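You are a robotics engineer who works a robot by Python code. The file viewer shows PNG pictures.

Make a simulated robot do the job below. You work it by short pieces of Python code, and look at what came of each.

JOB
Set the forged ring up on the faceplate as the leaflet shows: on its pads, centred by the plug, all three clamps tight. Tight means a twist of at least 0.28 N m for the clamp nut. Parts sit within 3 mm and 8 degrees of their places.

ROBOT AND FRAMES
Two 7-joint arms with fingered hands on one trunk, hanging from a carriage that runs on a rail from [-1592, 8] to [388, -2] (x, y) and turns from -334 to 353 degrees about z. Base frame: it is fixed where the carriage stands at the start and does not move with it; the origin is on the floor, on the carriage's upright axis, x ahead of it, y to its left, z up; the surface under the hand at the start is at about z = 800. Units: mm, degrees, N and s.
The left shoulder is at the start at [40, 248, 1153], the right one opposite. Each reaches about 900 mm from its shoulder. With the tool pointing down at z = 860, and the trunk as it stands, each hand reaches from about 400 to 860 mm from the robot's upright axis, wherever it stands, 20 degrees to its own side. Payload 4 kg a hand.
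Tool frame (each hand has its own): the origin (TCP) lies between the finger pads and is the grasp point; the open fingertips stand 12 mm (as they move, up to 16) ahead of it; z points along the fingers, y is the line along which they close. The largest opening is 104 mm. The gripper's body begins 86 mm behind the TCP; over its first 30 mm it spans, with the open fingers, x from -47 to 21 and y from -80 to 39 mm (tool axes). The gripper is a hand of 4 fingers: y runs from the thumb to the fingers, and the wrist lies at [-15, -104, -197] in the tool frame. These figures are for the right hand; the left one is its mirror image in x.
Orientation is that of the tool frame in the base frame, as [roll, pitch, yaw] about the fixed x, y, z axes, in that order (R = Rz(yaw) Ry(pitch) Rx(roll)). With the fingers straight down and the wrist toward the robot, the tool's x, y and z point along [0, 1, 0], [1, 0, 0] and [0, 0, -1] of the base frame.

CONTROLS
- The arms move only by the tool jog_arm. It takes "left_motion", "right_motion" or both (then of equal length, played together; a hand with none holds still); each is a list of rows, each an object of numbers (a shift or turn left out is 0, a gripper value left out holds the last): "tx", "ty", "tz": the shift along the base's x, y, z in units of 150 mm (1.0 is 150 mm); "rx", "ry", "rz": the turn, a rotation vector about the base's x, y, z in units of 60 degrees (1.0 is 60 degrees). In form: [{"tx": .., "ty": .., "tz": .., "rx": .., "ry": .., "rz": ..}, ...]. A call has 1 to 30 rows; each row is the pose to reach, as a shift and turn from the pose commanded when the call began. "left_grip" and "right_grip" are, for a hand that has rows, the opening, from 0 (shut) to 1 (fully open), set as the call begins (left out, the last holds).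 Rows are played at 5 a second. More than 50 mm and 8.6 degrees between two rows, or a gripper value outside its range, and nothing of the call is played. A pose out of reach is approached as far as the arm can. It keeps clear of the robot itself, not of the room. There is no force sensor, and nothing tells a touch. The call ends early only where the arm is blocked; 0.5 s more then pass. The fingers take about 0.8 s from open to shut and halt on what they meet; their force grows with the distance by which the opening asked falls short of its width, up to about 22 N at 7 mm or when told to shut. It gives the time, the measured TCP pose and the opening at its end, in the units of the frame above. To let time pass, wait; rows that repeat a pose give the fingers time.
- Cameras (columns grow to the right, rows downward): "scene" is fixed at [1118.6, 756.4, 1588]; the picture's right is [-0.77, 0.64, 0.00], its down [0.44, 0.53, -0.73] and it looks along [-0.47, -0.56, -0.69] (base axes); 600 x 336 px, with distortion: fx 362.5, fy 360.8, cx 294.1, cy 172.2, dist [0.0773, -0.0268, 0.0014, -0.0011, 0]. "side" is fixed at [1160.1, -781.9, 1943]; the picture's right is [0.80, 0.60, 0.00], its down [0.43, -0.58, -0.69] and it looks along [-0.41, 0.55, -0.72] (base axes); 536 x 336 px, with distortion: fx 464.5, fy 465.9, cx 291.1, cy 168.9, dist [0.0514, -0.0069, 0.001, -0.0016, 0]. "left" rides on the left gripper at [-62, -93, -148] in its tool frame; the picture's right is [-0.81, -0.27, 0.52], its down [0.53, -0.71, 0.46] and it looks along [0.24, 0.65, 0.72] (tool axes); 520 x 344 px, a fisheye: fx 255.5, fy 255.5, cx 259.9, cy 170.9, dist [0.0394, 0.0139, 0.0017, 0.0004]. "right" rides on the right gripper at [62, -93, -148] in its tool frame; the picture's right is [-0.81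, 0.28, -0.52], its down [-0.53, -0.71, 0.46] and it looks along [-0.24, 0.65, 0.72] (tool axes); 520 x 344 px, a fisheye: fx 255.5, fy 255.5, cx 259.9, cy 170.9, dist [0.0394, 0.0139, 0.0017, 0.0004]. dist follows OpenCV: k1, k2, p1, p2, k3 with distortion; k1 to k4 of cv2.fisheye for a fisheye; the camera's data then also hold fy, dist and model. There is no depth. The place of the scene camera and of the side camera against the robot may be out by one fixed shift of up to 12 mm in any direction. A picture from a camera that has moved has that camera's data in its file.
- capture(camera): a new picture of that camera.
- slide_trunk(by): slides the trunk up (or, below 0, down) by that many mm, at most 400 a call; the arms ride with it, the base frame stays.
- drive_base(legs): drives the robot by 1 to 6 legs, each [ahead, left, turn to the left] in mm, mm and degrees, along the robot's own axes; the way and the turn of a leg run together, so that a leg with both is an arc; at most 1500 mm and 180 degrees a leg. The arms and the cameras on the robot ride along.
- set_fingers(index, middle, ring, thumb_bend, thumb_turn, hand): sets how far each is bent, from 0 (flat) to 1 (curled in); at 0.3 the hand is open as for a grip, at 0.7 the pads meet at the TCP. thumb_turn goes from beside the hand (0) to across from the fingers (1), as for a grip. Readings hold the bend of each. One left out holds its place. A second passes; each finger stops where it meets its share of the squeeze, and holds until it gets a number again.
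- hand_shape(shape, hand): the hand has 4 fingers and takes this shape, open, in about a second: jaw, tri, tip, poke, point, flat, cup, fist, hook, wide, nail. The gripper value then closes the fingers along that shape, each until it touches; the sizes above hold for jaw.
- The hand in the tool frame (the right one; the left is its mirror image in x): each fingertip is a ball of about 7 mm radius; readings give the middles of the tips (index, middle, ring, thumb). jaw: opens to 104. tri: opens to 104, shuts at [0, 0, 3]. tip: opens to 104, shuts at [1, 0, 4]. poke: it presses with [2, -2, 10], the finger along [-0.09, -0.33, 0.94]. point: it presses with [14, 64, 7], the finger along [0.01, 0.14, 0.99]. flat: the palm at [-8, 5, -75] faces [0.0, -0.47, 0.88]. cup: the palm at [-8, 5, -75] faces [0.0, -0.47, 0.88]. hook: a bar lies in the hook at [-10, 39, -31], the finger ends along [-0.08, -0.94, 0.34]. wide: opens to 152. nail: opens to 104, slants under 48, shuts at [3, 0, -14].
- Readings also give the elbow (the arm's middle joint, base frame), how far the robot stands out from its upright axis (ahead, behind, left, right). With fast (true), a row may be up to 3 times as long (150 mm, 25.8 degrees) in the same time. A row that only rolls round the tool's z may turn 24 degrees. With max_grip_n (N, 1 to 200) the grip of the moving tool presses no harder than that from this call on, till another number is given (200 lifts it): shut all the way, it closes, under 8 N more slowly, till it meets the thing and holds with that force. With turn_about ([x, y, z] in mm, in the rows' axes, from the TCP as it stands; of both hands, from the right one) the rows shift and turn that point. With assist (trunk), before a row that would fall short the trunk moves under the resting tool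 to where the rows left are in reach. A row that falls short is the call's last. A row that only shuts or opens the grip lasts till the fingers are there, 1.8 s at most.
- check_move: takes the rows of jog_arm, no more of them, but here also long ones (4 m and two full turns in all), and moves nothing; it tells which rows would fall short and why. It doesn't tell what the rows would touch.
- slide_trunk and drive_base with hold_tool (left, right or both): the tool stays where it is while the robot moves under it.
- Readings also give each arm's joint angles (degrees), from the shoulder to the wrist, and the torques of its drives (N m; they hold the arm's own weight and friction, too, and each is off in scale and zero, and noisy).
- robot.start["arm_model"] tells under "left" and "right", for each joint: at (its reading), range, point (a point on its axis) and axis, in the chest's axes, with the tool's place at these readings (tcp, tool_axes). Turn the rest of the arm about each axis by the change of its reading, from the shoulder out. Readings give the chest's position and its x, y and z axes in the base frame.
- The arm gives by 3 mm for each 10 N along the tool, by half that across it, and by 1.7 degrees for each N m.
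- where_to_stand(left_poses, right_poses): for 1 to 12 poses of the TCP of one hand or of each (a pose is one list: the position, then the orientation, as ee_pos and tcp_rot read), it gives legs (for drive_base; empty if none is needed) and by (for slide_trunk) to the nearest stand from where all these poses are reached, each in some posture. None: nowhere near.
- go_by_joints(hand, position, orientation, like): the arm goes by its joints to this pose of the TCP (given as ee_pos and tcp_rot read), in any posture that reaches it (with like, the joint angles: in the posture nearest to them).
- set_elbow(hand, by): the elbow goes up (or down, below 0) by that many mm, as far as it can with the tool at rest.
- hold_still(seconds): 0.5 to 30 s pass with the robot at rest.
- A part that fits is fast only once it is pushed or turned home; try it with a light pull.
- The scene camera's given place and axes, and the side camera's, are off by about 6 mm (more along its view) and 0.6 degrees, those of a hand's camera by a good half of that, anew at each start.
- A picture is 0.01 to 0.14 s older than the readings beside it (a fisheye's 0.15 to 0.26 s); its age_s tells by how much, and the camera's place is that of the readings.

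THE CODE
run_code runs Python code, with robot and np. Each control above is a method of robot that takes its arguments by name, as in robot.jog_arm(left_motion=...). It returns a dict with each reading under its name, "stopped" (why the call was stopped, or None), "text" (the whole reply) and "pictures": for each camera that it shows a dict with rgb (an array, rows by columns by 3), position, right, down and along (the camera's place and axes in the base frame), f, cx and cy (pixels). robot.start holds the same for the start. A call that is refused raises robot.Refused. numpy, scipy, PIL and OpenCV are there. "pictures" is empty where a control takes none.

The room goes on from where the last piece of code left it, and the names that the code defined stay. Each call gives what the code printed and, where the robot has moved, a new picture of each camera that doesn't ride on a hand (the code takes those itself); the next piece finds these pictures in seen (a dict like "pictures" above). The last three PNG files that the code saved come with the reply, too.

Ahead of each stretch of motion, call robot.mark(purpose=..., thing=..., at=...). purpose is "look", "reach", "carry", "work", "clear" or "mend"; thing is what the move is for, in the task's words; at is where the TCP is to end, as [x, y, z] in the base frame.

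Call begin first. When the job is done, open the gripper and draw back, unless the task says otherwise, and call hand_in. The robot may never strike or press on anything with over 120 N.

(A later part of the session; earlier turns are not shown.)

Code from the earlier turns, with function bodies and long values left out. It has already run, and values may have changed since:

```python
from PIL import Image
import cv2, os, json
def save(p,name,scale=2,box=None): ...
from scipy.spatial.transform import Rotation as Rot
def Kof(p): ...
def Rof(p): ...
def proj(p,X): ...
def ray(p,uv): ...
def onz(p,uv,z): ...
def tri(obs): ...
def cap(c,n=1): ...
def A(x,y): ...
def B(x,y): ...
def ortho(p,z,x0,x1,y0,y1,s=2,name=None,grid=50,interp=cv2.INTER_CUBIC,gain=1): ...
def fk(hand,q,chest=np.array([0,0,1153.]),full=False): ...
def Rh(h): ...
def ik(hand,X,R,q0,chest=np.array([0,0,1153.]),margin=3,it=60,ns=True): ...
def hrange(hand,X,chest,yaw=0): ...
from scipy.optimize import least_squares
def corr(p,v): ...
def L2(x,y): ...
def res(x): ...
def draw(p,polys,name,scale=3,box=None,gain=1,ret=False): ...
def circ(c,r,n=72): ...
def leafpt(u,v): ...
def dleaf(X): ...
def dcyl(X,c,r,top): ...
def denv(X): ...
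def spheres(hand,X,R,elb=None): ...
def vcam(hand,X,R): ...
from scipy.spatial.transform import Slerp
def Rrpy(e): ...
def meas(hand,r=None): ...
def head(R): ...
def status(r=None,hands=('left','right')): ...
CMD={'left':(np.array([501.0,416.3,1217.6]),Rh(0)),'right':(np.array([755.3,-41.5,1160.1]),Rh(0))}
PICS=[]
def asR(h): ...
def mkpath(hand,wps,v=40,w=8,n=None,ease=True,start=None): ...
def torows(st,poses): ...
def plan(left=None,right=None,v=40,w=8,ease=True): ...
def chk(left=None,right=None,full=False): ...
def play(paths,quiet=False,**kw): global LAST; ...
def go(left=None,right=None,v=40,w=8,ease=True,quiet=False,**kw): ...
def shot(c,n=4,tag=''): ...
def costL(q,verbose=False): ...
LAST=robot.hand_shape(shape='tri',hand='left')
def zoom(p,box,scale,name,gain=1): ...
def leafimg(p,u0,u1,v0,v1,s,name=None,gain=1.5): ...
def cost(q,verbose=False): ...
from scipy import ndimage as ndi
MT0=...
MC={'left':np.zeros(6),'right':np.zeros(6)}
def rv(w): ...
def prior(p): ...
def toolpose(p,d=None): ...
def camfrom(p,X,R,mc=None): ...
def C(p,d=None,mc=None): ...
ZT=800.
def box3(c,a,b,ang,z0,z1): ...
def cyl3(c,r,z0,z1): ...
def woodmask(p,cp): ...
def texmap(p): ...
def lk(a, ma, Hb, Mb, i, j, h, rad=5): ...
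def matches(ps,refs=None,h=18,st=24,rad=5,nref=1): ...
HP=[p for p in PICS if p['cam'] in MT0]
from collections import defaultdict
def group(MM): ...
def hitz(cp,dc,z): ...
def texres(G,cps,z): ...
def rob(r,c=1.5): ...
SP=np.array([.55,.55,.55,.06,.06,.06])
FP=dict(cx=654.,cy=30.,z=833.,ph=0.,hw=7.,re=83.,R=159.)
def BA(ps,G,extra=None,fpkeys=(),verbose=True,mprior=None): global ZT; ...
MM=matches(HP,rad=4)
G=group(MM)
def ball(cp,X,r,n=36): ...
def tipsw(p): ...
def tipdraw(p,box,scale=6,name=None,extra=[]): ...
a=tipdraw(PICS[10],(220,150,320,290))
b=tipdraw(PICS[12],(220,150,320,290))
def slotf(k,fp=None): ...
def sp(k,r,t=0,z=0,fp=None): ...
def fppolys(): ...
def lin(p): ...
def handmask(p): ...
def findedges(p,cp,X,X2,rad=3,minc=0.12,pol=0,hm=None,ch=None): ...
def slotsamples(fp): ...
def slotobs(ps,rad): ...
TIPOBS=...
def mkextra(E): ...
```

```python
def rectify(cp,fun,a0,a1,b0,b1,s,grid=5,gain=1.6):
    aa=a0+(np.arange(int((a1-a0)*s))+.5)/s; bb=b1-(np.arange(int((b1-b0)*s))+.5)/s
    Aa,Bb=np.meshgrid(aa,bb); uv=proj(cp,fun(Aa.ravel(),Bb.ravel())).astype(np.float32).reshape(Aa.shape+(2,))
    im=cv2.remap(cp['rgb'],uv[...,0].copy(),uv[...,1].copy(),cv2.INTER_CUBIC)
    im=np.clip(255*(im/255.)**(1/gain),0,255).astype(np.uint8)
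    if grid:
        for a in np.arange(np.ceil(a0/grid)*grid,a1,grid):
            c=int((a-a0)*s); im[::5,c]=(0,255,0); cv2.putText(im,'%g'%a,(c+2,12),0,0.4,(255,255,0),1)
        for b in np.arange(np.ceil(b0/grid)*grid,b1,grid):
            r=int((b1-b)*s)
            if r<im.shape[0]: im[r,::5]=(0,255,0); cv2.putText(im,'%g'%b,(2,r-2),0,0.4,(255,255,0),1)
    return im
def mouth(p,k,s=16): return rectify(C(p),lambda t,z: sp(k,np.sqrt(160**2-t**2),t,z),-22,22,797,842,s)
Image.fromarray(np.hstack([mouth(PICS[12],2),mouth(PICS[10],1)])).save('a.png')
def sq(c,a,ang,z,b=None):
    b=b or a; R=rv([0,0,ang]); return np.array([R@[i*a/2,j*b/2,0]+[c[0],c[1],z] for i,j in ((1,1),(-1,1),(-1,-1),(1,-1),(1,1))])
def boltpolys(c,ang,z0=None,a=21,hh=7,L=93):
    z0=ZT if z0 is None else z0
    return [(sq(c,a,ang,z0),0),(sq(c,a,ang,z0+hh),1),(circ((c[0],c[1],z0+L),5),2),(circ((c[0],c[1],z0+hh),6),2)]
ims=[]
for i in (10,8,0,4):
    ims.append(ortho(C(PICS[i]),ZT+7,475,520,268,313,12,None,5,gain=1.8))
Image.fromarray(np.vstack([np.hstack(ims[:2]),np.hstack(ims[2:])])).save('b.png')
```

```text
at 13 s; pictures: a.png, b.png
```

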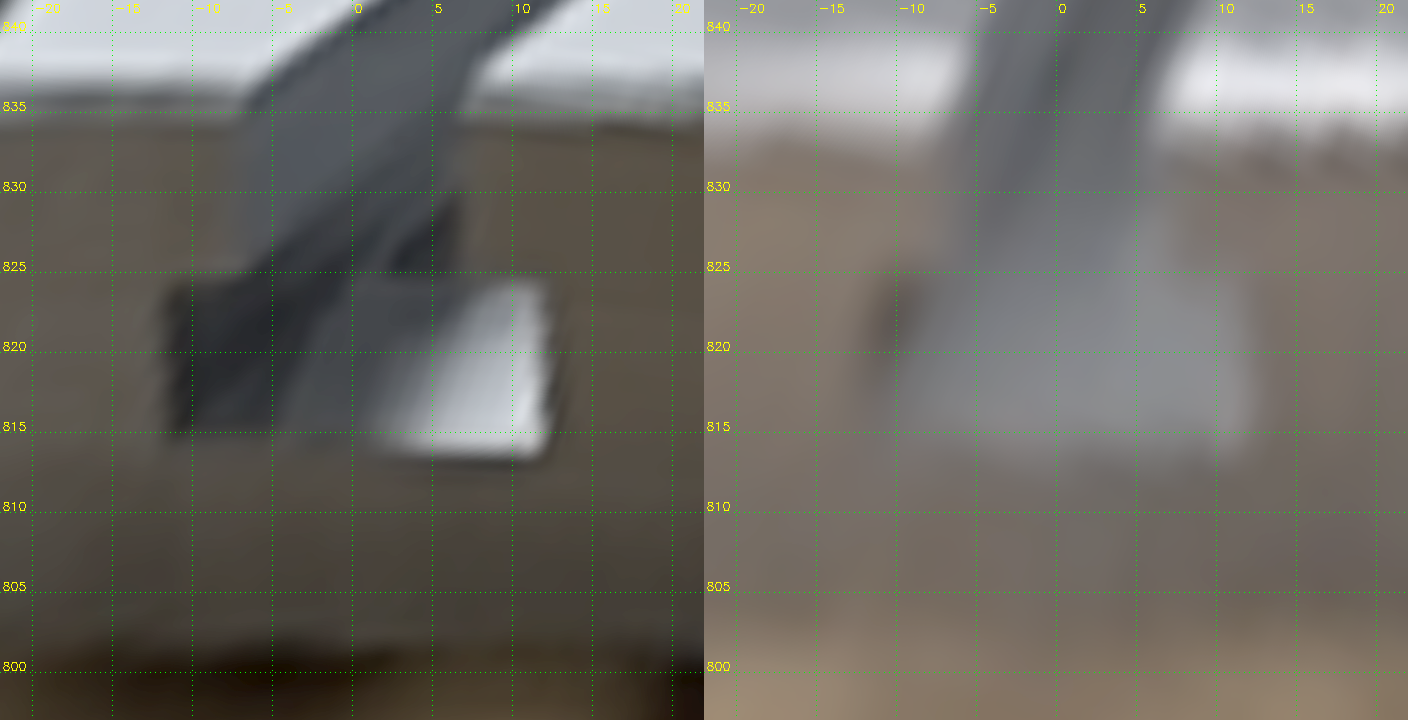

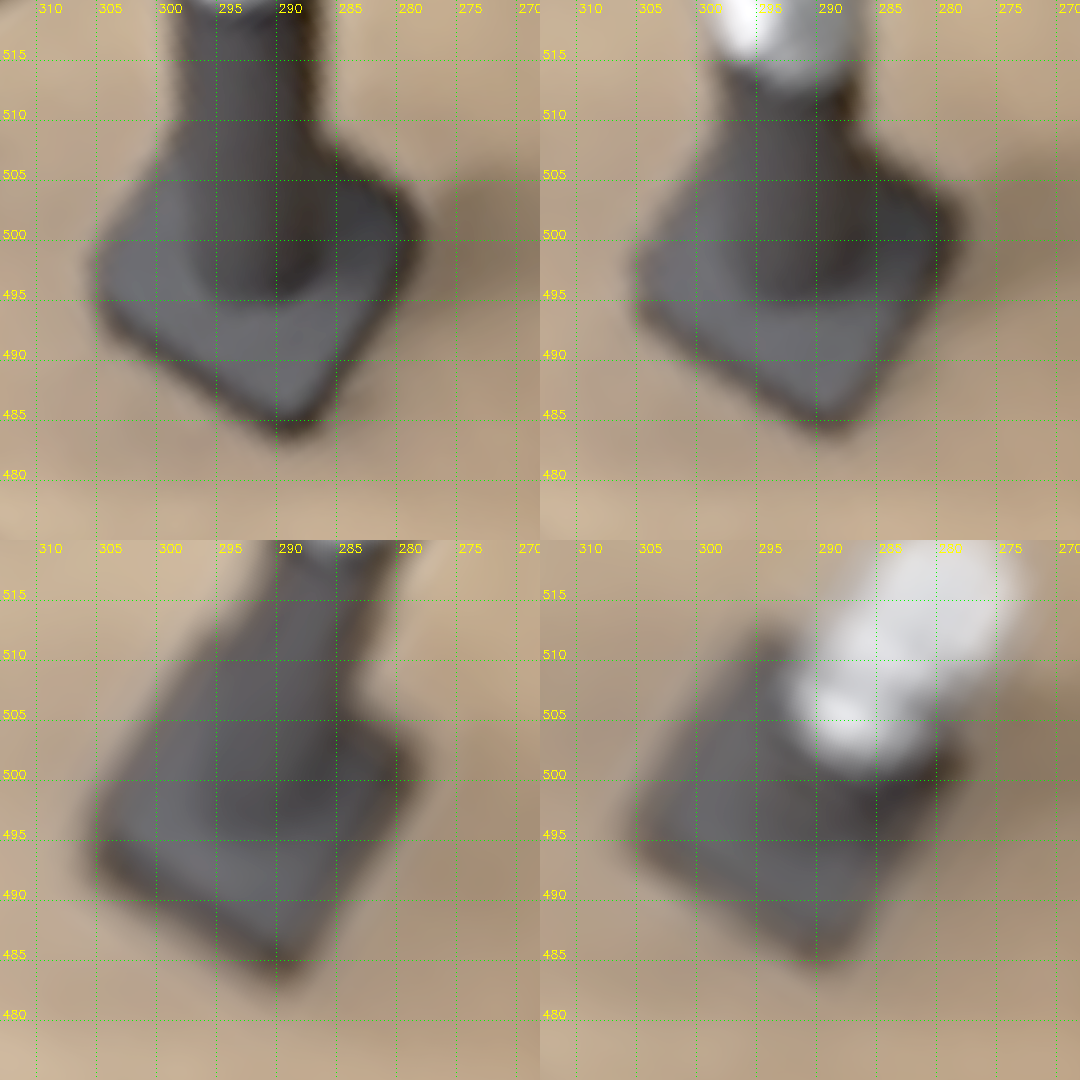

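```python
def ngon(r,z,n=24,c=(0,0),a0=0):
    a=np.radians(a0)+np.arange(n)*2*np.pi/n; return np.c_[c[0]+r*np.cos(a),c[1]+r*np.sin(a),np.full(n,z)]
def cyl(r,z0,z1,n=24,c=(0,0),a0=0): return np.r_[ngon(r,z0,n,c,a0),ngon(r,z1,n,c,a0)]
def bx(x0,x1,y0,y1,z0,z1): return np.array([[x,y,z] for z in (z0,z1) for x,y in ((x0,y0),(x1,y0),(x1,y1),(x0,y1))],float)
def place(P_,prims):
    R=rv([P_.get('tx',0),P_.get('ty',0),0])@rv([0,0,P_.get('a',0)]); t=np.array([P_['x'],P_['y'],P_['z']])
    return [(V@R.T+t,k) for V,k in prims]
def m_bolt(P_):
    a=P_['w']/2
    return place(P_,[(bx(-a,a,-a,a,0,P_['hh']),'hull'),(np.r_[cyl(P_['r'],P_['hh'],P_['L']-P_['c']),ngon(P_['r']-P_['c'],P_['L'])],'hull')])
def samples(cp,prims,step=1.5):
    hulls=[]; out=[]
    for V,k in prims:
        uv=proj(cp,V)
        idx=cv2.convexHull(np.float32(uv),returnPoints=False)[:,0] if k in('hull','occ') else np.arange(len(V))
        hulls.append((uv,idx))
    for m,(V,k) in enumerate(prims):
        if k=='occ': continue
        uv,idx=hulls[m]; pairs=list(zip(idx,np.roll(idx,-1)))
        if k=='line': pairs=pairs[:-1]
        for i,j in pairs:
            Ln=np.linalg.norm(uv[i]-uv[j])
            if Ln<0.3: continue
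            n=max(1,int(Ln/step)); al=(np.arange(n)+.5)/n
            if Ln>6: al=al[(al*Ln>1.3)&((1-al)*Ln>1.3)]
            for a in al:
                q=uv[i]*(1-a)+uv[j]*a; hid=False
                for m2,(V2,k2) in enumerate(prims):
                    if m2!=m and (k2=='occ' or (k2=='hull' and k=='hull')) and cv2.pointPolygonTest(np.float32(hulls[m2][0][hulls[m2][1]]),(float(q[0]),float(q[1])),True)>-1.2: hid=True;break
                if not hid: out.append((m,i,j,a))
    return out
def evals(prims,S):
    A_=np.array([prims[m][0][i] for m,i,j,a in S]); B_=np.array([prims[m][0][j] for m,i,j,a in S]); al=np.array([s[3] for s in S])[:,None]
    return A_*(1-al)+B_*al,B_-A_
def fit(model,P0,keys,ps,rads=(3,2,1.5),sig=None,minc=0.1,hm=True,ch=None,verbose=True,cps=None,occ=None):
    P_=dict(P0); sig=sig or {}; cps=cps or [C(p) for p in ps]
    hms=[handmask(p) if (hm is True and p['cam'] in MT0) else (hm(p) if callable(hm) else None) for p in ps]
    for rad in rads:
        obs=[]; prims=model(P_)
        for p,cp,h_ in zip(ps,cps,hms):
            S=samples(cp,prims+[(o,'occ') for o in (occ or [])])
            if not S: continue
            X,T=evals(prims,S); ok,uv,n=findedges(p,cp,X,X+T*0.01,rad,minc,hm=h_,ch=ch)
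            if ok.any(): obs.append((cp,[s for s,o in zip(S,ok) if o],uv[ok],n[ok]))
        def f(x):
            Q=dict(P_); Q.update(zip(keys,x)); pr=model(Q)
            r=[rob(np.sum((proj(cp,evals(pr,S)[0])-uv)*n,1)/0.35,1.2) for cp,S,uv,n in obs]
            return np.concatenate(r+[np.array([(Q[k]-P0[k])/sig.get(k,10) for k in keys])])
        s=least_squares(f,np.array([P_[k] for k in keys],float),diff_step=None,max_nfev=20)
        P_.update(zip(keys,[float(v) for v in s.x]))
    sd=np.sqrt(np.diag(np.linalg.inv(s.jac.T@s.jac)))*1.5
    if verbose: print(' '.join('%s=%.2f(%.2f)'%(k,P_[k],e) for k,e in zip(keys,sd)),'n',[len(o[1]) for o in obs],'rms %.2f'%np.sqrt(np.mean(s.fun**2)))
    return P_
def outline(cp,prims,col=0):
    out=[]
    for V,k in prims:
        if k=='occ': continue
        idx=cv2.convexHull(np.float32(proj(cp,V)),returnPoints=False)[:,0] if k=='hull' else np.arange(len(V))
        W=V[np.r_[idx,idx[:1]]] if k!='line' else V
        W=np.concatenate([np.linspace(W[i],W[i+1],5) for i in range(len(W)-1)])
        out.append((W,col))
    return out
def show(ps,prims,name='a.png',size=460,pad=14,gain=1.7,extra=None,cols=3,half=None,both=False):
    ims=[]
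    for p in ps:
        cp=C(p); uv=proj(cp,np.vstack([V for V,k in prims if k!='occ'])); c=(uv.min(0)+uv.max(0))/2; h=half or int(np.ceil((uv.max(0)-uv.min(0)).max()/2+pad)); c=np.round(c).astype(int)
        for pl_ in ([outline(cp,prims)+(extra or [])]+([[]] if both else [])):
            im=draw(cp,pl_,None,size/(2*h),(c[0]-h,c[1]-h,c[0]+h,c[1]+h),gain,True)
            ims.append(cv2.resize(im,(size,size)) if im.shape[:2]!=(size,size) else im)
    cols=min(cols,len(ims))
    while len(ims)%cols: ims.append(np.zeros_like(ims[0]))
    Image.fromarray(np.vstack([np.hstack(ims[i:i+cols]) for i in range(0,len(ims),cols)])).save(name)
BO=dict(z=ZT,w=21.5,hh=7.5,r=6.,L=93.,c=1.,tx=0,ty=0)
vs=[PICS[i] for i in (10,8,0,4)]
B1=fit(m_bolt,dict(BO,x=499,y=292,a=-33),['x','y','a','w','hh','L','r'],vs,hm=False)
B2=fit(m_bolt,dict(BO,x=415,y=267,a=-26),['x','y','a','w','hh','L','r'],vs,hm=False)
B3=fit(m_bolt,dict(BO,x=381,y=338,a=-22),['x','y','a','w','hh','L','r'],vs,hm=False)
show(vs,m_bolt(B1),'a.png',cols=2,size=560); show(vs,m_bolt(B2),'b.png',cols=2)
```

```text
x=498.42(0.28) y=291.25(0.07) a=-33.34(1.04) w=21.48(0.40) hh=12.09(1.39) L=94.45(0.63) r=5.46(0.08) n [80, 56, 45, 29] rms 0.76
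x=414.04(0.13) y=265.72(0.15) a=-25.26(0.75) w=22.40(0.28) hh=8.71(2.33) L=94.87(1.08) r=4.55(0.16) n [46, 41, 40, 29] rms 0.66
x=380.50(0.17) y=337.56(0.16) a=-20.15(1.20) w=22.28(0.27) hh=9.82(3.39) L=94.65(2.13) r=4.70(0.36) n [7, 19, 34, 17] rms 0.62
at 13 s; pictures: a.png, b.png
```

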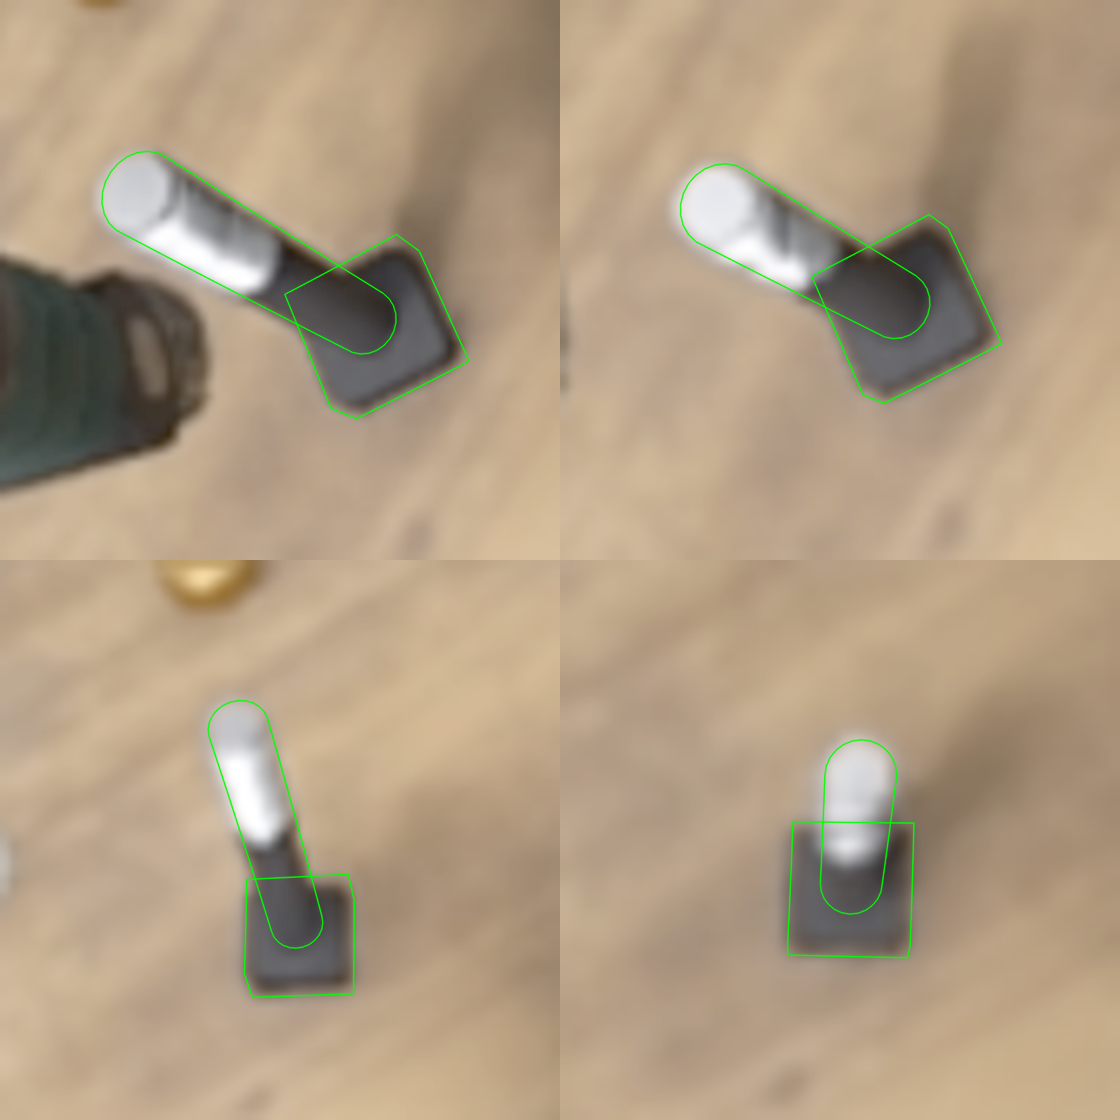

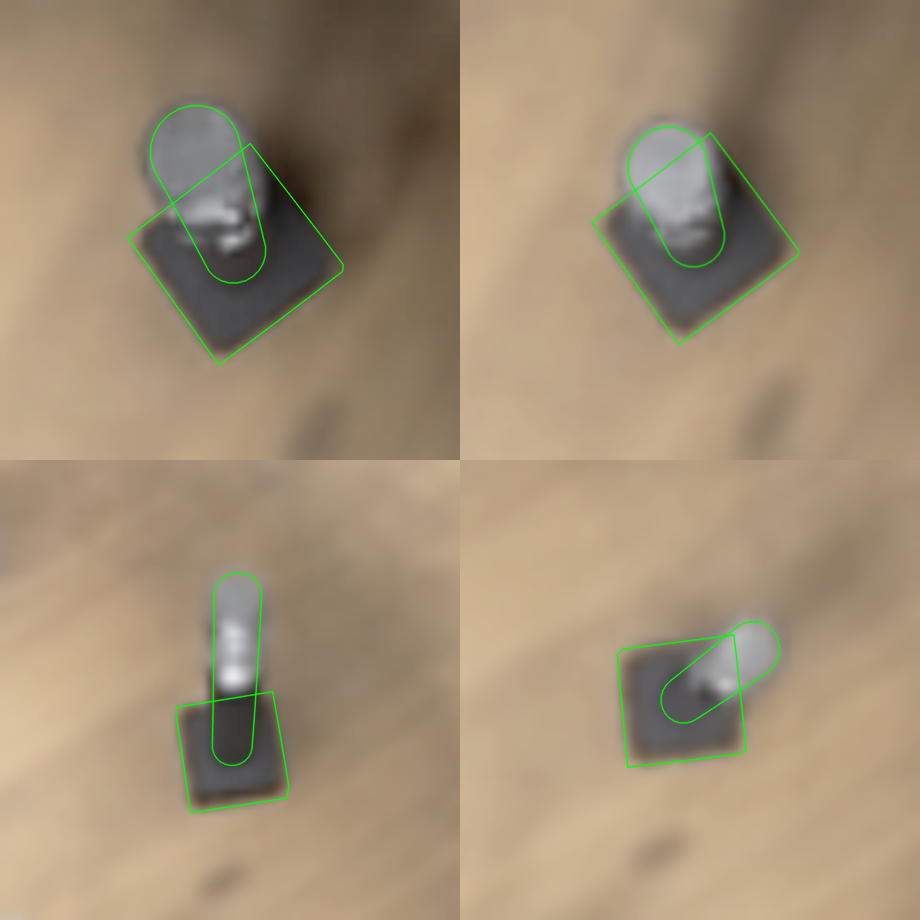

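```python
def setgamma(g):
    global GAM; GAM=g
    for p in PICS: p.pop('lin',None)
def lin(p):
    if 'lin' not in p: p['lin']=((p['rgb']/255.)**GAM).astype(np.float32)
    return p['lin']
for g in (0.7,1.0,1.5,2.2):
    setgamma(g); out=[]
    for i in (1,12,10,4,0):
        p=PICS[i]; X,T=slotsamples(FP); ok,uv,n=findedges(p,C(p),X,X+T,1.5,0.03,pol=-1,hm=handmask(p))
        out.append(round(float(np.median(np.sum((uv-proj(C(p),X))*n,1)[ok])),2))
    print(g,out,[ (round(fit(m_bolt,dict(B1,hh=8),['x','y','a','w'],[PICS[i]],hm=False,verbose=False,minc=0.05)['w'],2)) for i in (10,8,0,4)])
p=PICS[12]; print(p['rgb'][296:322,285,1]); p=PICS[10]; print(p['rgb'][252,318:336,0])
```

```text
0.7 [0.19, 0.23, 0.15, 0.18, 0.2] [21.7, 21.75, 21.07, 21.4]
1.0 [0.13, 0.14, 0.14, 0.16, 0.17] [21.87, 21.9, 21.22, 21.54]
1.5 [0.06, 0.03, 0.08, 0.11, 0.09] [22.14, 22.18, 21.52, 21.84]
2.2 [-0.05, -0.07, 0.01, 0.03, 0.0] [22.59, 22.61, 21.96, 22.2]
[191 191 191 190 190 191 191 192 192 192 194 199 181 107  50  42  47  49  50  50  50  47  44  68 136 184]
[ 18  15  21  43  48  48  49  42  30  42  78  82  91 105 116 124 128 133]
at 13 s; pictures: none, as the robot has not moved
```

```python
setgamma(1.0)
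def slotobs(ps,rad):
    X,T=slotsamples(FP); return {p['id']:findedges(p,C(p),X,X+T,rad,0.03,pol=-1,hm=handmask(p)) for p in ps}
E=slotobs(HP,1.5); BA(HP,G,mkextra(E),('cx','cy','z','ph','hw','re'))
BO.update(z=ZT,hh=8,w=22,L=94.5)
for nm,b in (('B1',B1),('B2',B2),('B3',B3)):
    fit(m_bolt,dict(BO,x=b['x'],y=b['y'],a=b['a']),['x','y','a','w','hh','L','r'],vs,hm=False,minc=0.05)
    globals()[nm]=fit(m_bolt,dict(BO,x=b['x'],y=b['y'],a=b['a']),['x','y','a','L'],vs,hm=False,minc=0.05)
show(vs,m_bolt(B1),'a.png',cols=2,size=560)
print(chk(left=[((499,291,850),-33),((499,291,875),-33),((565,193,865),-60),((613,109,865),-60)]))
```

```text
rms [0.79, 1.13, 1.0, 0.4, 0.45, 0.73] ZT 800.40 +- 0.51
MC {'left': array([ 3.17,  2.21, -1.61, -0.27, -0.02,  0.  ]), 'right': array([ 2.36,  3.98,  0.66,  0.04, -0.18, -0.38])} 
 sd [0.53 0.56 0.61 0.04 0.04 0.08 0.31 0.36 0.56 0.04 0.03 0.08]
{'cx': 657.76, 'cy': 32.18, 'z': 836.52, 'ph': -0.33, 'hw': 6.77, 're': 81.83, 'R': 159.0} [0.28 0.26 0.51 0.07 0.04 0.13]
0 left start [ 0.04  0.47  0.15 -0.01 -0.07 -0.04] tool-cmd [0.05 0.64 0.03]
1 right start [ 0.42 -0.59  0.49  0.11 -0.06 -0.01] tool-cmd [ 0.19 -0.18  0.85]
4 left raised [-1.1  -0.33 -1.28 -0.03  0.1  -0.09] tool-cmd [-0.94 -0.24 -0.67]
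5 right raised [-0.11  0.08 -0.28 -0.02  0.02 -0.06] tool-cmd [-0.24 -0.1   0.32]
8 left hover b1 [ 0.71  0.43  0.98  0.02 -0.    0.14] tool-cmd [0.18 0.73 1.09]
9 right leaflet far [ 0.13  0.03 -0.41  0.04  0.1   0.2 ] tool-cmd [-0.41  0.11  0.52]
10 left hover b1 low [ 0.37 -0.08  0.18 -0.01 -0.05 -0.02] tool-cmd [ 0.14 -0.95  0.64]
11 right leaflet mid [-0.32  0.43  0.5  -0.   -0.02  0.05] tool-cmd [-1.78 -0.02  1.31]
12 right leaflet near [-0.14 -0.45 -0.45 -0.09  0.03 -0.18] tool-cmd [-0.8   0.12  0.38]
x=498.65(0.27) y=291.43(0.07) a=-33.31(1.07) w=21.18(0.39) hh=10.83(1.36) L=94.53(0.59) r=5.42(0.08) n [83, 56, 43, 28] rms 0.71
x=499.17(0.13) y=291.59(0.07) a=-32.93(0.98) L=92.17(0.41) n [78, 56, 47, 31] rms 0.87
x=413.99(0.14) y=265.84(0.14) a=-25.14(0.81) w=21.69(0.27) hh=9.67(2.28) L=96.12(1.06) r=4.55(0.15) n [52, 40, 42, 30] rms 0.74
x=414.11(0.10) y=265.74(0.09) a=-25.32(0.81) L=85.68(0.95) n [47, 38, 32, 28] rms 0.79
x=380.46(0.17) y=337.51(0.16) a=-20.39(1.23) w=21.79(0.27) hh=7.56(3.45) L=94.54(2.16) r=4.97(0.37) n [7, 19, 36, 15] rms 0.63
x=380.38(0.16) y=337.48(0.15) a=-20.28(1.23) L=90.23(1.39) n [7, 20, 34, 13] rms 0.70
every row is in reach
at 13 s; pictures: scene, side, a.png
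```

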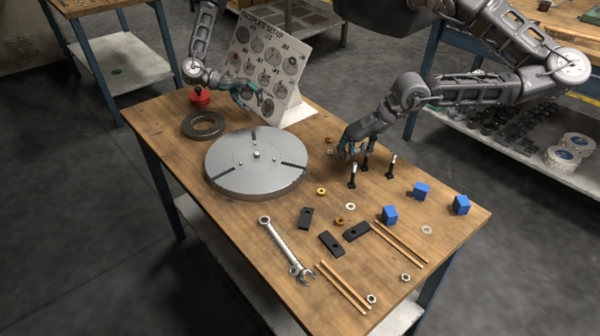

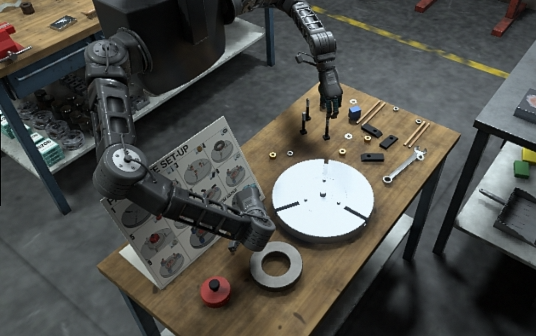

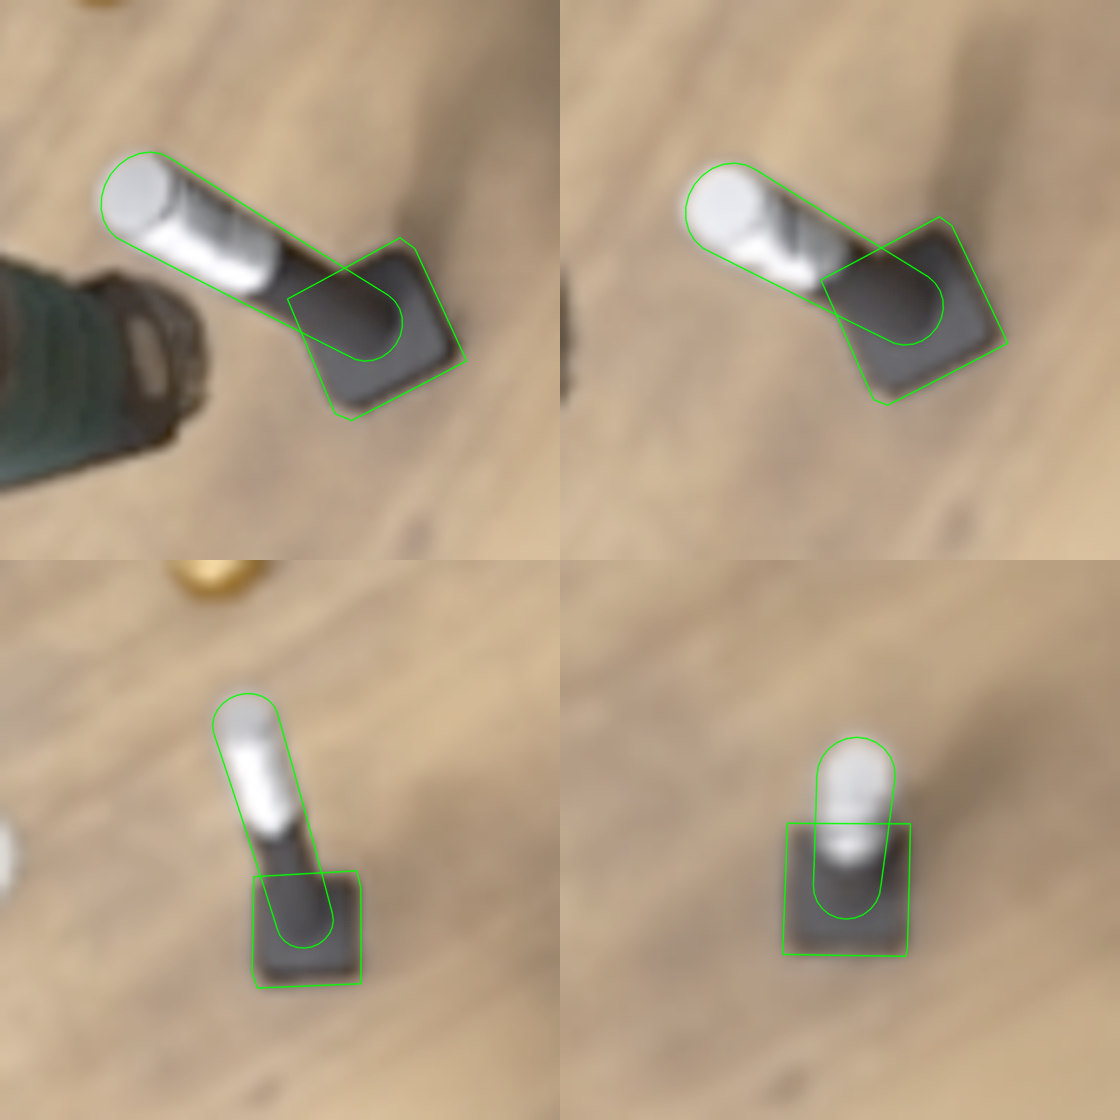

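```python
for p in HP: texmap(p)
REFS=list(HP)
def locate(p,useslots=True,verbose=True,addref=False,slotmask=None):
    prior(p); texmap(p); M_=matches([p],REFS,rad=4,nref=2); Gp=group(M_); cps={r['id']:C(r) for r in REFS}
    X,T=slotsamples(FP); hm=handmask(p)
    for it in range(2):
        ok,uv,n=findedges(p,C(p),X,X+T,2.0 if it==0 else 1.2,0.04,pol=-1,hm=hm)
        if not useslots: ok[:]=False
        if slotmask is not None: ok&=slotmask(X)
        def f(d):
            cp=C(p,d); cps[p['id']]=cp
            return np.r_[rob(texres(Gp,cps,ZT))*0.7,rob(np.sum((proj(cp,X[ok])-uv[ok])*n[ok],1)/0.4) if ok.any() else [],d/SP]
        s=least_squares(f,p['d']); p['d']=s.x
    sd=np.sqrt(np.diag(np.linalg.inv(s.jac.T@s.jac)))
    Xt,Rt=toolpose(p)
    if verbose: print('pic',p['id'],'tex',len(M_),'edges',int(ok.sum()),'rms %.2f'%np.sqrt(np.mean(s.fun**2)),'tool',Xt,'-cmd',Xt-p['cmd'][0],'sd',sd[:3],'rot',np.degrees(Rot.from_matrix(Rt@p['cmd'][1].T).as_rotvec()))
    p['Gp']=Gp
    if addref: texmap(p); REFS.append(p)
    else: del p['tex']
    return Xt,Rt
def look(hand,tag='',n=4,**kw):
    p=shot(hand,n,tag); locate(p,**kw); return p
def xyz(P_): return np.array([P_['x'],P_['y'],P_['z']])
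def intool(p,X): Xt,Rt=toolpose(p); return (np.array(X)-Xt)@Rt
Xg=np.array([499.0,291.5,848.0])-Rh(-33)@[0.25,1.6,0]
robot.mark(purpose='reach',thing='first T-bolt',at=Xg.tolist())
go(left=[((Xg[0],Xg[1],900),-33),(Xg,-33)],v=25,left_grip=0.32)
p=look('left','at b1',addref=True)
b=fit(m_bolt,dict(B1,L=94,r=5.7),['x','y','a'],[p],hm=False,minc=0.05); print(intool(p,xyz(b)),p['tips'])
cp=C(p); draw(cp,outline(cp,m_bolt(b))+[(ball(cp,t,7),1) for t in tipsw(p)],'a.png',7,(200,140,360,290),1.7)
```

```text
EXTRA ["left joints allow a turn about the tool's z of: [200.0, -130.0]"]
t 14.6 stopped None chest [121.4, -1.0, 1263.4]
  left [498.3 289.4 846.5] [-179.7, 0.1, 57.1] h -32.9 open 34.8 err [ 0.78 -2.76 -1.5 ] [0.08 0.31 0.1 ] 
     q [-26.5, 60.6, -2.4, 127.2, 49.9, -46.6, 0.3] elb [117.0, 529.0, 1104.3]
pic 13 tex 97 edges 62 rms 0.69 tool [499.24 290.82 851.25] -cmd [ 1.72 -1.34  3.25] sd [0.06 0.07 0.08] rot [0.04 0.23 0.12]
x=499.36(0.12) y=291.65(0.05) a=-32.95(0.92) n [101] rms 0.62
[ 0.84 -0.16 50.85] [[ -8.   23.1   4. ]
 [  8.5  23.7   3.9]
 [ 25.3  -6.9 -56.8]
 [  0.1 -24.1   3.5]]
at 15 s; pictures: scene, side, a.png
```

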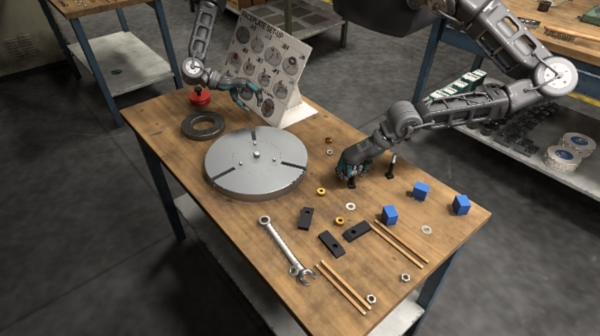

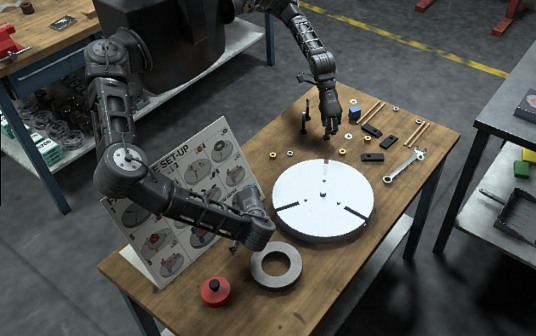

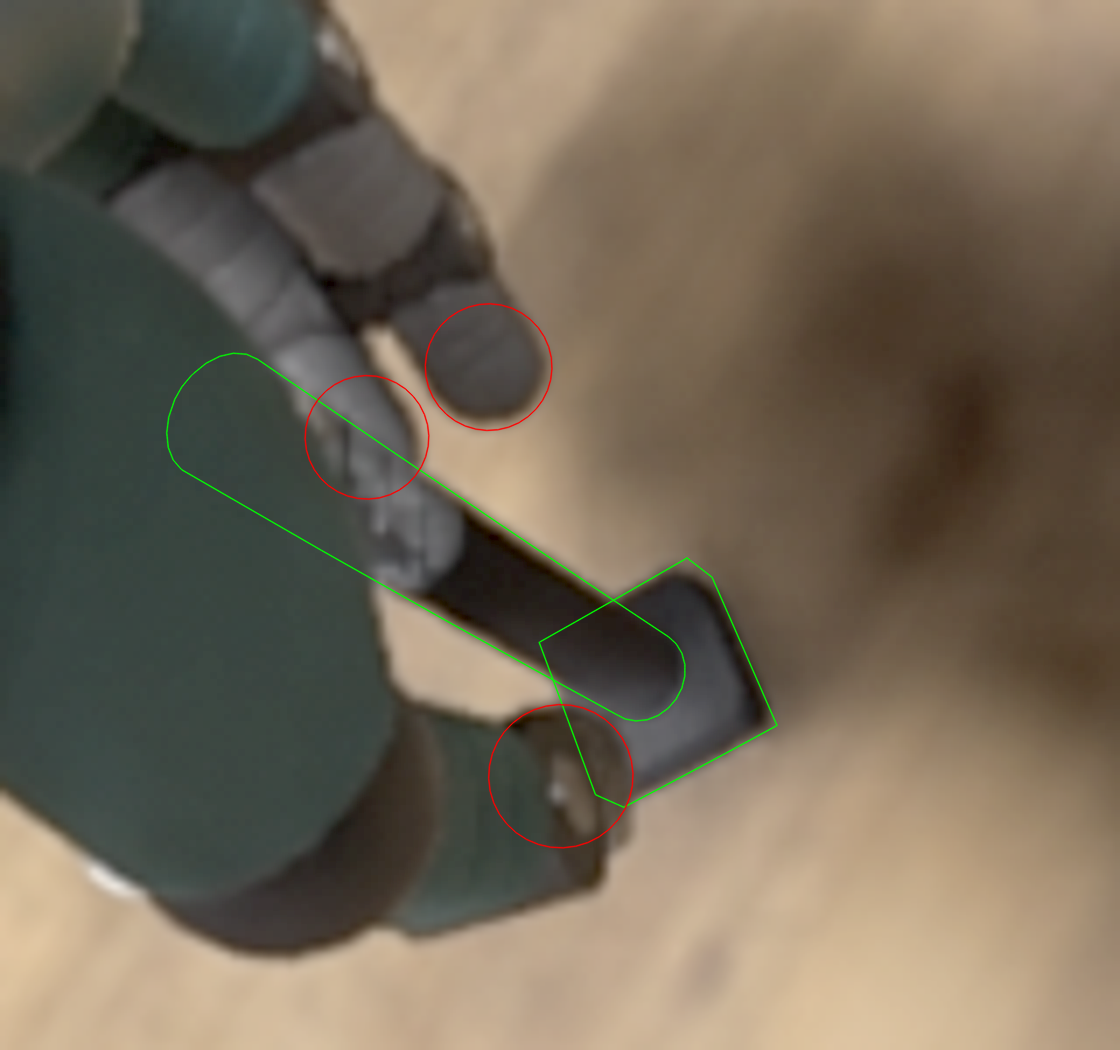

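```python
r=robot.capture(camera='left'); print(r['text'][:600]); print(r['pictures']['left']['age_s'],r['pictures']['left']['position'],p['position'],p['age_s'])
print(np.abs(r['pictures']['left']['rgb'].astype(float)-p['rgb']).mean())
REFS.pop()
p2=look('left','at b1 again'); print(p2['prior'][0],p2['d'])
print(fk('left',LAST['left_joint angles'],np.array(LAST['chest position']))[0])
```

```text
taken
0.214 [388.5 288.6 996.2] [388.5 288.6 996.2] 0.214
4.314780858676207
pic 14 tex 98 edges 62 rms 0.68 tool [499.24 290.83 851.25] -cmd [ 1.72 -1.33  3.25] sd [0.06 0.07 0.08] rot [0.04 0.23 0.12]
[498.48 290.65 847.52] [ 0.76  0.18  3.73 -0.04  0.   -0.02]
[499.28 290.03 848.33]
at 15 s; pictures: none, as the robot has not moved
```

```python
LAST=robot.hold_still(seconds=0.5); status()
p3=look('left','at b1 rest'); print(p3['prior'][0],p3['d'])
p4=look('right','leaflet near rest'); print(p4['prior'][0],p4['d'],toolpose(PICS[12])[0])
```

```text
t 15.1 stopped None chest [121.5, -1.0, 1263.4]
  left [498.5 289.6 846.9] [-179.7, 0.1, 57.1] h -32.9 open 34.8 err [ 0.98 -2.56 -1.1 ] [0.08 0.31 0.1 ] 
     q [-26.5, 60.6, -2.3, 127.2, 49.8, -46.6, 0.3] elb [117.4, 531.4, 1104.3]
  right [ 536.3 -154.7  875.6] [151.9, 21.0, -124.9] h 155.9 open 30.7 err [1.3 0.3 1.6] [0.05 0.08 0.14] 
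     q [76.0, 40.7, -112.0, 74.7, -26.9, 84.4, 33.6] elb [415.4, -438.3, 1188.1]
pic 15 tex 160 edges 62 rms 0.49 tool [499.15 290.58 848.38] -cmd [ 1.62 -1.58  0.38] sd [0.04 0.05 0.05] rot [0.07 0.2  0.16]
[498.59 290.76 847.75] [ 0.56 -0.18  0.64 -0.03 -0.01  0.01]
pic 16 tex 45 edges 62 rms 0.62 tool [ 534.43 -155.26  874.87] -cmd [-0.57 -0.26  0.87] sd [0.09 0.15 0.13] rot [ 0.14 -0.01  0.06]
[ 535.03 -154.73  875.01] [-0.6  -0.53 -0.14  0.12 -0.05  0.04] [ 534.2  -154.88  874.38]
at 15 s; pictures: scene, side
```

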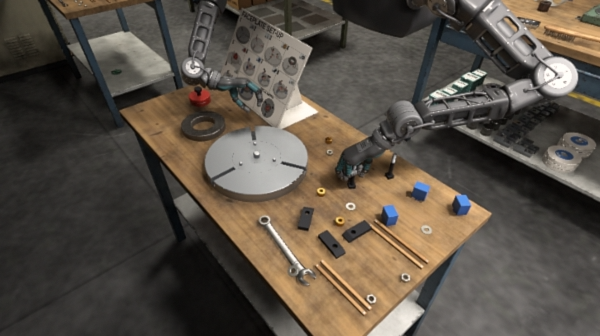

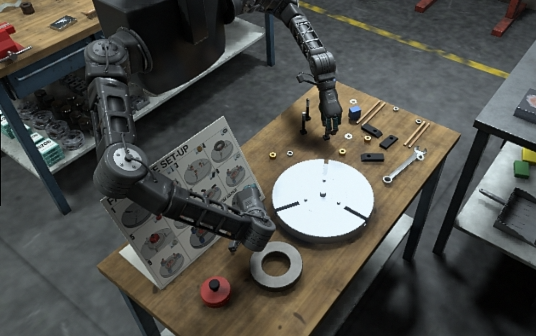

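```python
SPL=np.array([1.8,1.8,1.8,.35,.35,.35])
for i in (4,5,8,9,10,11,12,13,14): PICS[i]['sp']=SPL
def BA(ps,G,extra=None,fpkeys=(),verbose=True,nshow=14):
    global ZT
    n=len(ps); SPs=np.array([p.get('sp',SP) for p in ps])
    def unpack(x):
        mc={'left':x[:6],'right':x[6:12]}; z=x[12]; D=x[13:13+6*n].reshape(n,6); fp=dict(FP); fp.update(zip(fpkeys,x[13+6*n:])); return mc,z,D,fp
    def f(x,parts=False):
        mc,z,D,fp=unpack(x); cps={p['id']:C(p,D[i],mc[p['cam']]) for i,p in enumerate(ps)}
        r=[rob(texres(G,cps,z))*0.7,(D/SPs).ravel(),x[:12]/np.tile([2.5,2.5,2.5,.35,.35,.35],2),[(z-800)/0.7]]
        if extra: r+=extra(cps,fp,mc,z)
        return r if parts else np.concatenate(r)
    x0=np.r_[MC['left'],MC['right'],ZT,np.concatenate([p['d'] for p in ps]),[FP[k] for k in fpkeys]]
    s=least_squares(f,x0,x_scale='jac',max_nfev=12)
    mc,ZT,D,fp=unpack(s.x); MC.update(mc); FP.update(fp)
    for i,p in enumerate(ps): p['d']=D[i].copy()
    sd=np.sqrt(np.diag(np.linalg.inv(s.jac.T@s.jac)))
    if verbose:
        print('rms',[round(float(np.sqrt(np.mean(np.square(a)))),2) for a in f(s.x,True)],'ZT %.2f +- %.2f'%(ZT,sd[12]))
        print('MC',MC,'\n sd',sd[:12]); print({k:round(float(v),2) for k,v in FP.items()},sd[13+6*n:])
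        for p in ps[-nshow:]: print(p['id'],p['cam'],p['tag'],p['d'],'tool-cmd',toolpose(p)[0]-p['cmd'][0])
def fittip(p,k,r0=6.3):
    cp=camfrom(p,np.zeros(3),np.eye(3))
    mod=lambda Q:[(ball(cp,np.array([Q['x'],Q['y'],Q['z']]),Q['r'],24)[:-1],'loop')]
    return mod,cp
TIPOBS=[(15,0,(200+488/7-.5,140+367/7-.5)),(10,0,(220+289/6-.5,150+229/6-.5)),(10,1,(220+180/6-.5,150+297/6-.5)),(16,0,(220+(843-600)/6-.5,150+295/6-.5)),(16,1,(220+(947-600)/6-.5,150+358/6-.5))]
def recal(ids,nshow=14):
    global HP,G,REFS,E
    HP=[PICS[i] for i in ids]
    for p in HP: texmap(p)
    G=group(matches(HP,rad=4,nref=1)); E=slotobs(HP,1.5)
    BA(HP,G,mkextra(E),('cx','cy','z','ph','hw','re'),nshow=nshow)
    for p in HP: texmap(p)
    REFS=list(HP)
recal([0,1,4,5,8,9,10,11,15,16])
def mkpath(hand,wps,v=40,w=8,n=None,ease=True,start=None):
    st=start or CMD[hand]
    Xs=[st[0]]; Rs=[st[1]]; T=[0.]
    for wp in wps:
        X=np.array(wp[0],float); R=asR(wp[1]) if len(wp)>1 and wp[1] is not None else Rs[-1]
        vv=wp[2] if len(wp)>2 else v
        ang=np.degrees(Rot.from_matrix(R@Rs[-1].T).magnitude())
        T.append(T[-1]+max(np.linalg.norm(X-Xs[-1])/vv,ang/w,1e-3)); Xs.append(X); Rs.append(R)
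    T=np.array(T); Xs=np.array(Xs); sl=Slerp(T,Rot.from_matrix(np.array(Rs)))
    tot=np.linalg.norm(np.diff(Xs,axis=0),axis=1).sum()
    hd=[0.5] if (ease and T[-1]>2.5) else []
    tl=([0.55,0.2,0.04,0.0] if T[-1]>1.5 else [0.15,0.0,0.0]) if ease is True else ([0.5] if ease=='soft' and T[-1]>1.5 else [])
    N=n or max(1,int(np.ceil(T[-1]-sum(hd)-sum(tl)-1e-6)))+len(hd)+len(tl)
    wt=np.r_[hd,np.ones(N-len(hd)-len(tl)),tl]
    t=np.minimum(np.cumsum(wt)/wt.sum()*T[-1],T[-1])
    return [(np.array([np.interp(a,T,Xs[:,k]) for k in range(3)]),sl(a).as_matrix()) for a in t]
p=PICS[15]; b=fit(m_bolt,dict(B1,z=ZT,L=94,r=5.7),['x','y','a'],[p],hm=False,minc=0.05); print(intool(p,xyz(b)))
```

```text
rms [0.53, 0.39, 0.84, 0.27, 0.43, 0.42] ZT 800.19 +- 0.47
MC {'left': array([ 2.66,  2.56, -1.48, -0.25, -0.04, -0.08]), 'right': array([ 2.22,  3.8 ,  1.17, -0.03, -0.15, -0.48])} 
 sd [0.56 0.61 0.66 0.05 0.05 0.1  0.44 0.49 0.64 0.07 0.05 0.1 ]
{'cx': 657.51, 'cy': 32.46, 'z': 836.06, 'ph': -0.21, 'hw': 6.76, 're': 81.65, 'R': 159.0} [0.37 0.36 0.48 0.09 0.03 0.15]
0 left start [-0.29  0.18 -0.26  0.01 -0.01 -0.02] tool-cmd [-0.27  0.35 -0.38]
1 right start [ 0.24 -0.22  0.16  0.04  0.    0.  ] tool-cmd [0.01 0.19 0.52]
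4 left raised [-1.02 -0.35 -2.02 -0.02  0.21 -0.07] tool-cmd [-0.86 -0.27 -1.4 ]
5 right raised [-0.13  0.73 -0.76 -0.09  0.14 -0.03] tool-cmd [-0.26  0.56 -0.17]
8 left hover b1 [0.62 0.43 0.5  0.04 0.05 0.16] tool-cmd [0.1  0.73 0.62]
9 right leaflet far [ 0.58  1.23 -0.65 -0.07  0.18  0.23] tool-cmd [0.03 1.31 0.28]
10 left hover b1 low [ 0.14 -0.02 -0.2   0.   -0.02  0.  ] tool-cmd [-0.09 -0.89  0.26]
11 right leaflet mid [-0.05  1.34  0.71 -0.17 -0.11  0.05] tool-cmd [-1.51  0.88  1.52]
15 left at b1 rest [ 0.23 -0.12  0.39 -0.01  0.01  0.02] tool-cmd [ 1.3  -1.52  0.14]
16 right leaflet near rest [-0.2  -0.15 -0.18  0.04 -0.02 -0.02] tool-cmd [-0.16  0.12  0.83]
x=498.89(0.12) y=291.19(0.05) a=-32.03(0.91) n [103] rms 0.69
[ 0.54 -0.04 47.95]
at 15 s; pictures: none, as the robot has not moved
```

```python
def shift(hand,d,dh=0):
    X,R=CMD[hand]; return (X+np.array(d,float),rv([0,0,dh])@R)
def grip(hand,g,n=1,quiet=False,**kw):
    return play({hand:[CMD[hand]]*n},quiet,**{hand+'_grip':g},**kw)
d=CMD['left'][1]@np.array([0.3,-1.5,0])
go(left=[shift('left',d)],ease=False,left_grip=0.22,quiet=True)
grip('left',0.0,2); print(LAST['left_fingertips'])
p=look('left','b1 gripped')
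b=fit(m_bolt,dict(b),['x','y','a','tx','ty'],[p],hm=True,minc=0.05,sig=dict(tx=1,ty=1)); print(intool(p,xyz(b)))
cp=C(p); draw(cp,outline(cp,m_bolt(b))+[(ball(cp,t,7),1) for t in tipsw(p)],'a.png',7,(200,140,360,290),1.7)
```

```text
EXTRA ["left joints allow a turn about the tool's z of: [200.0, -130.0]"]
EXTRA ["left joints allow a turn about the tool's z of: [200.0, -130.0]"]
t 17.6 stopped None chest [121.4, -1.0, 1263.4]
  left [498.1 292.3 847.4] [-179.6, 0.1, 57.1] h -32.9 open 1.7 err [ 1.67 -0.93 -0.6 ] [0.13 0.39 0.1 ] 
     q [-27.3, 60.8, -1.8, 127.3, 50.0, -46.4, 0.2] elb [116.5, 531.8, 1105.6]
[[-8.6, 4.1, 3.0], [11.6, -0.4, -1.2], [24.6, -6.3, -62.3], [-0.1, 2.0, -1.5]]
pic 17 tex 189 edges 62 rms 0.54 tool [497.06 291.9  847.99] -cmd [ 0.63 -1.33 -0.01] sd [0.03 0.04 0.04] rot [0.09 0.26 0.19]
x=496.29(1.18) y=291.90(0.65) a=-35.43(10.96) tx=0.36(1.18) ty=0.01(1.50) n [6] rms 0.72
[-0.37 -0.42 47.81]
at 18 s; pictures: scene, side, a.png
```

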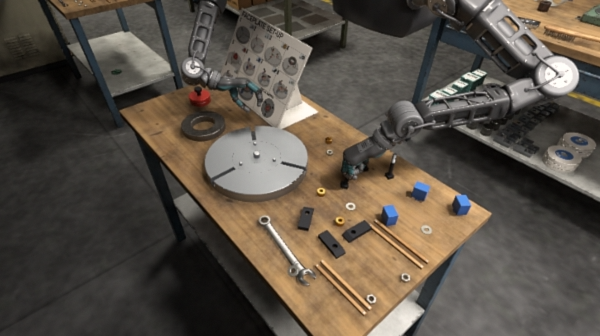

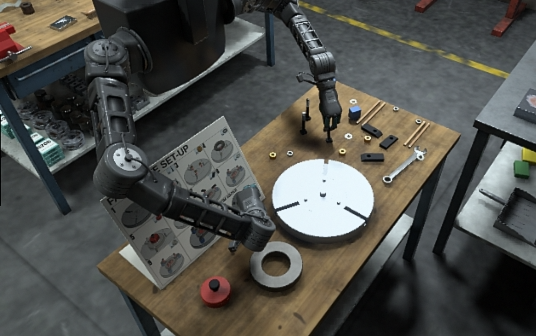

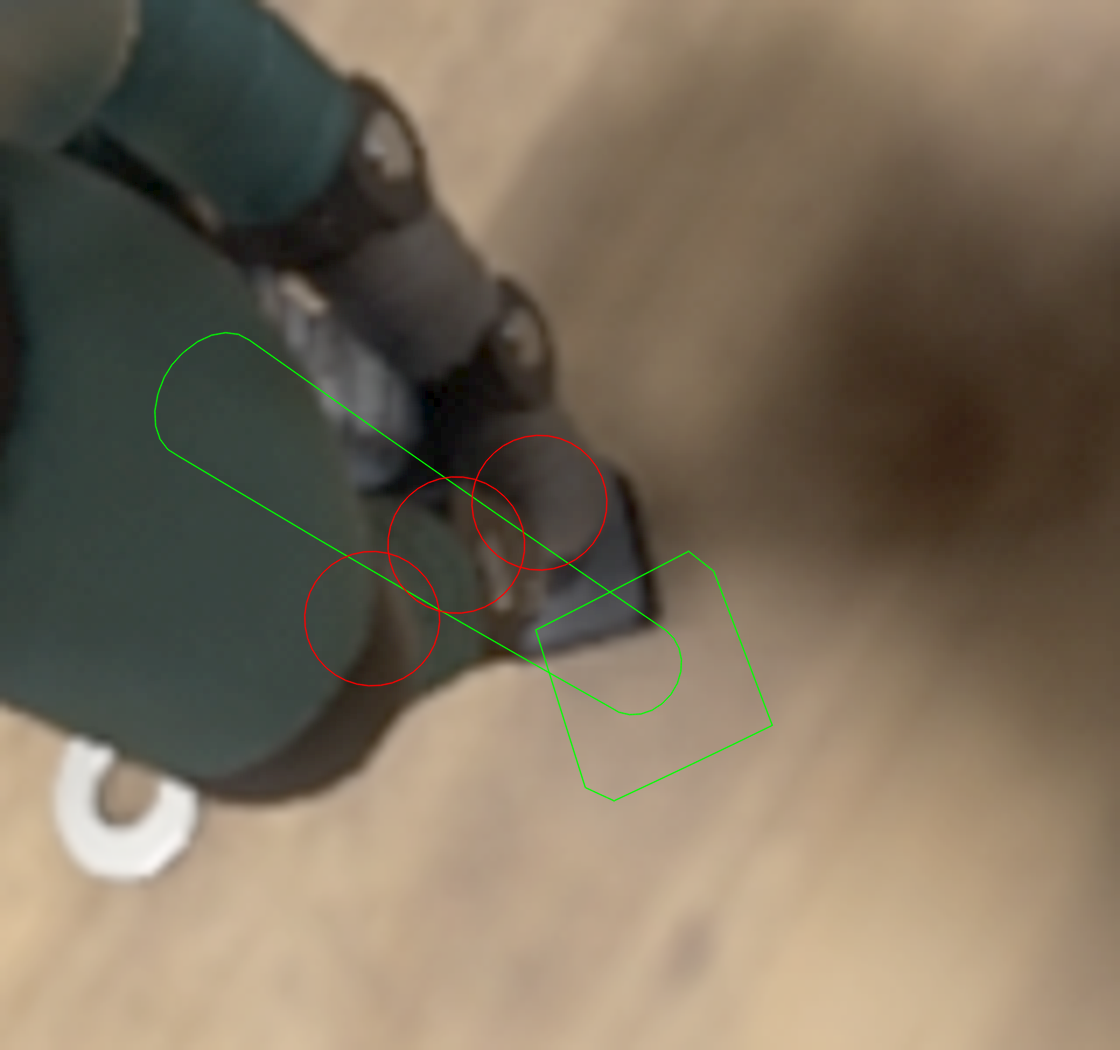

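```python
sc=shot('scene',8); sd_=shot('side',8)
a=draw(C(sc),[],None,10,(320,135,400,205),1.5,True); b_=draw(C(sd_),[],None,10,(295,85,365,155),1.5,True)
Image.fromarray(np.hstack([a,b_])).save('a.png')
zoom(p,(220,150,320,250),11,'b.png',2.2)
print(LAST['left_bend'])
```

```text
[0.71, 0.73, 1.0, 0.73, 1.0]
at 18 s; pictures: a.png, b.png
```

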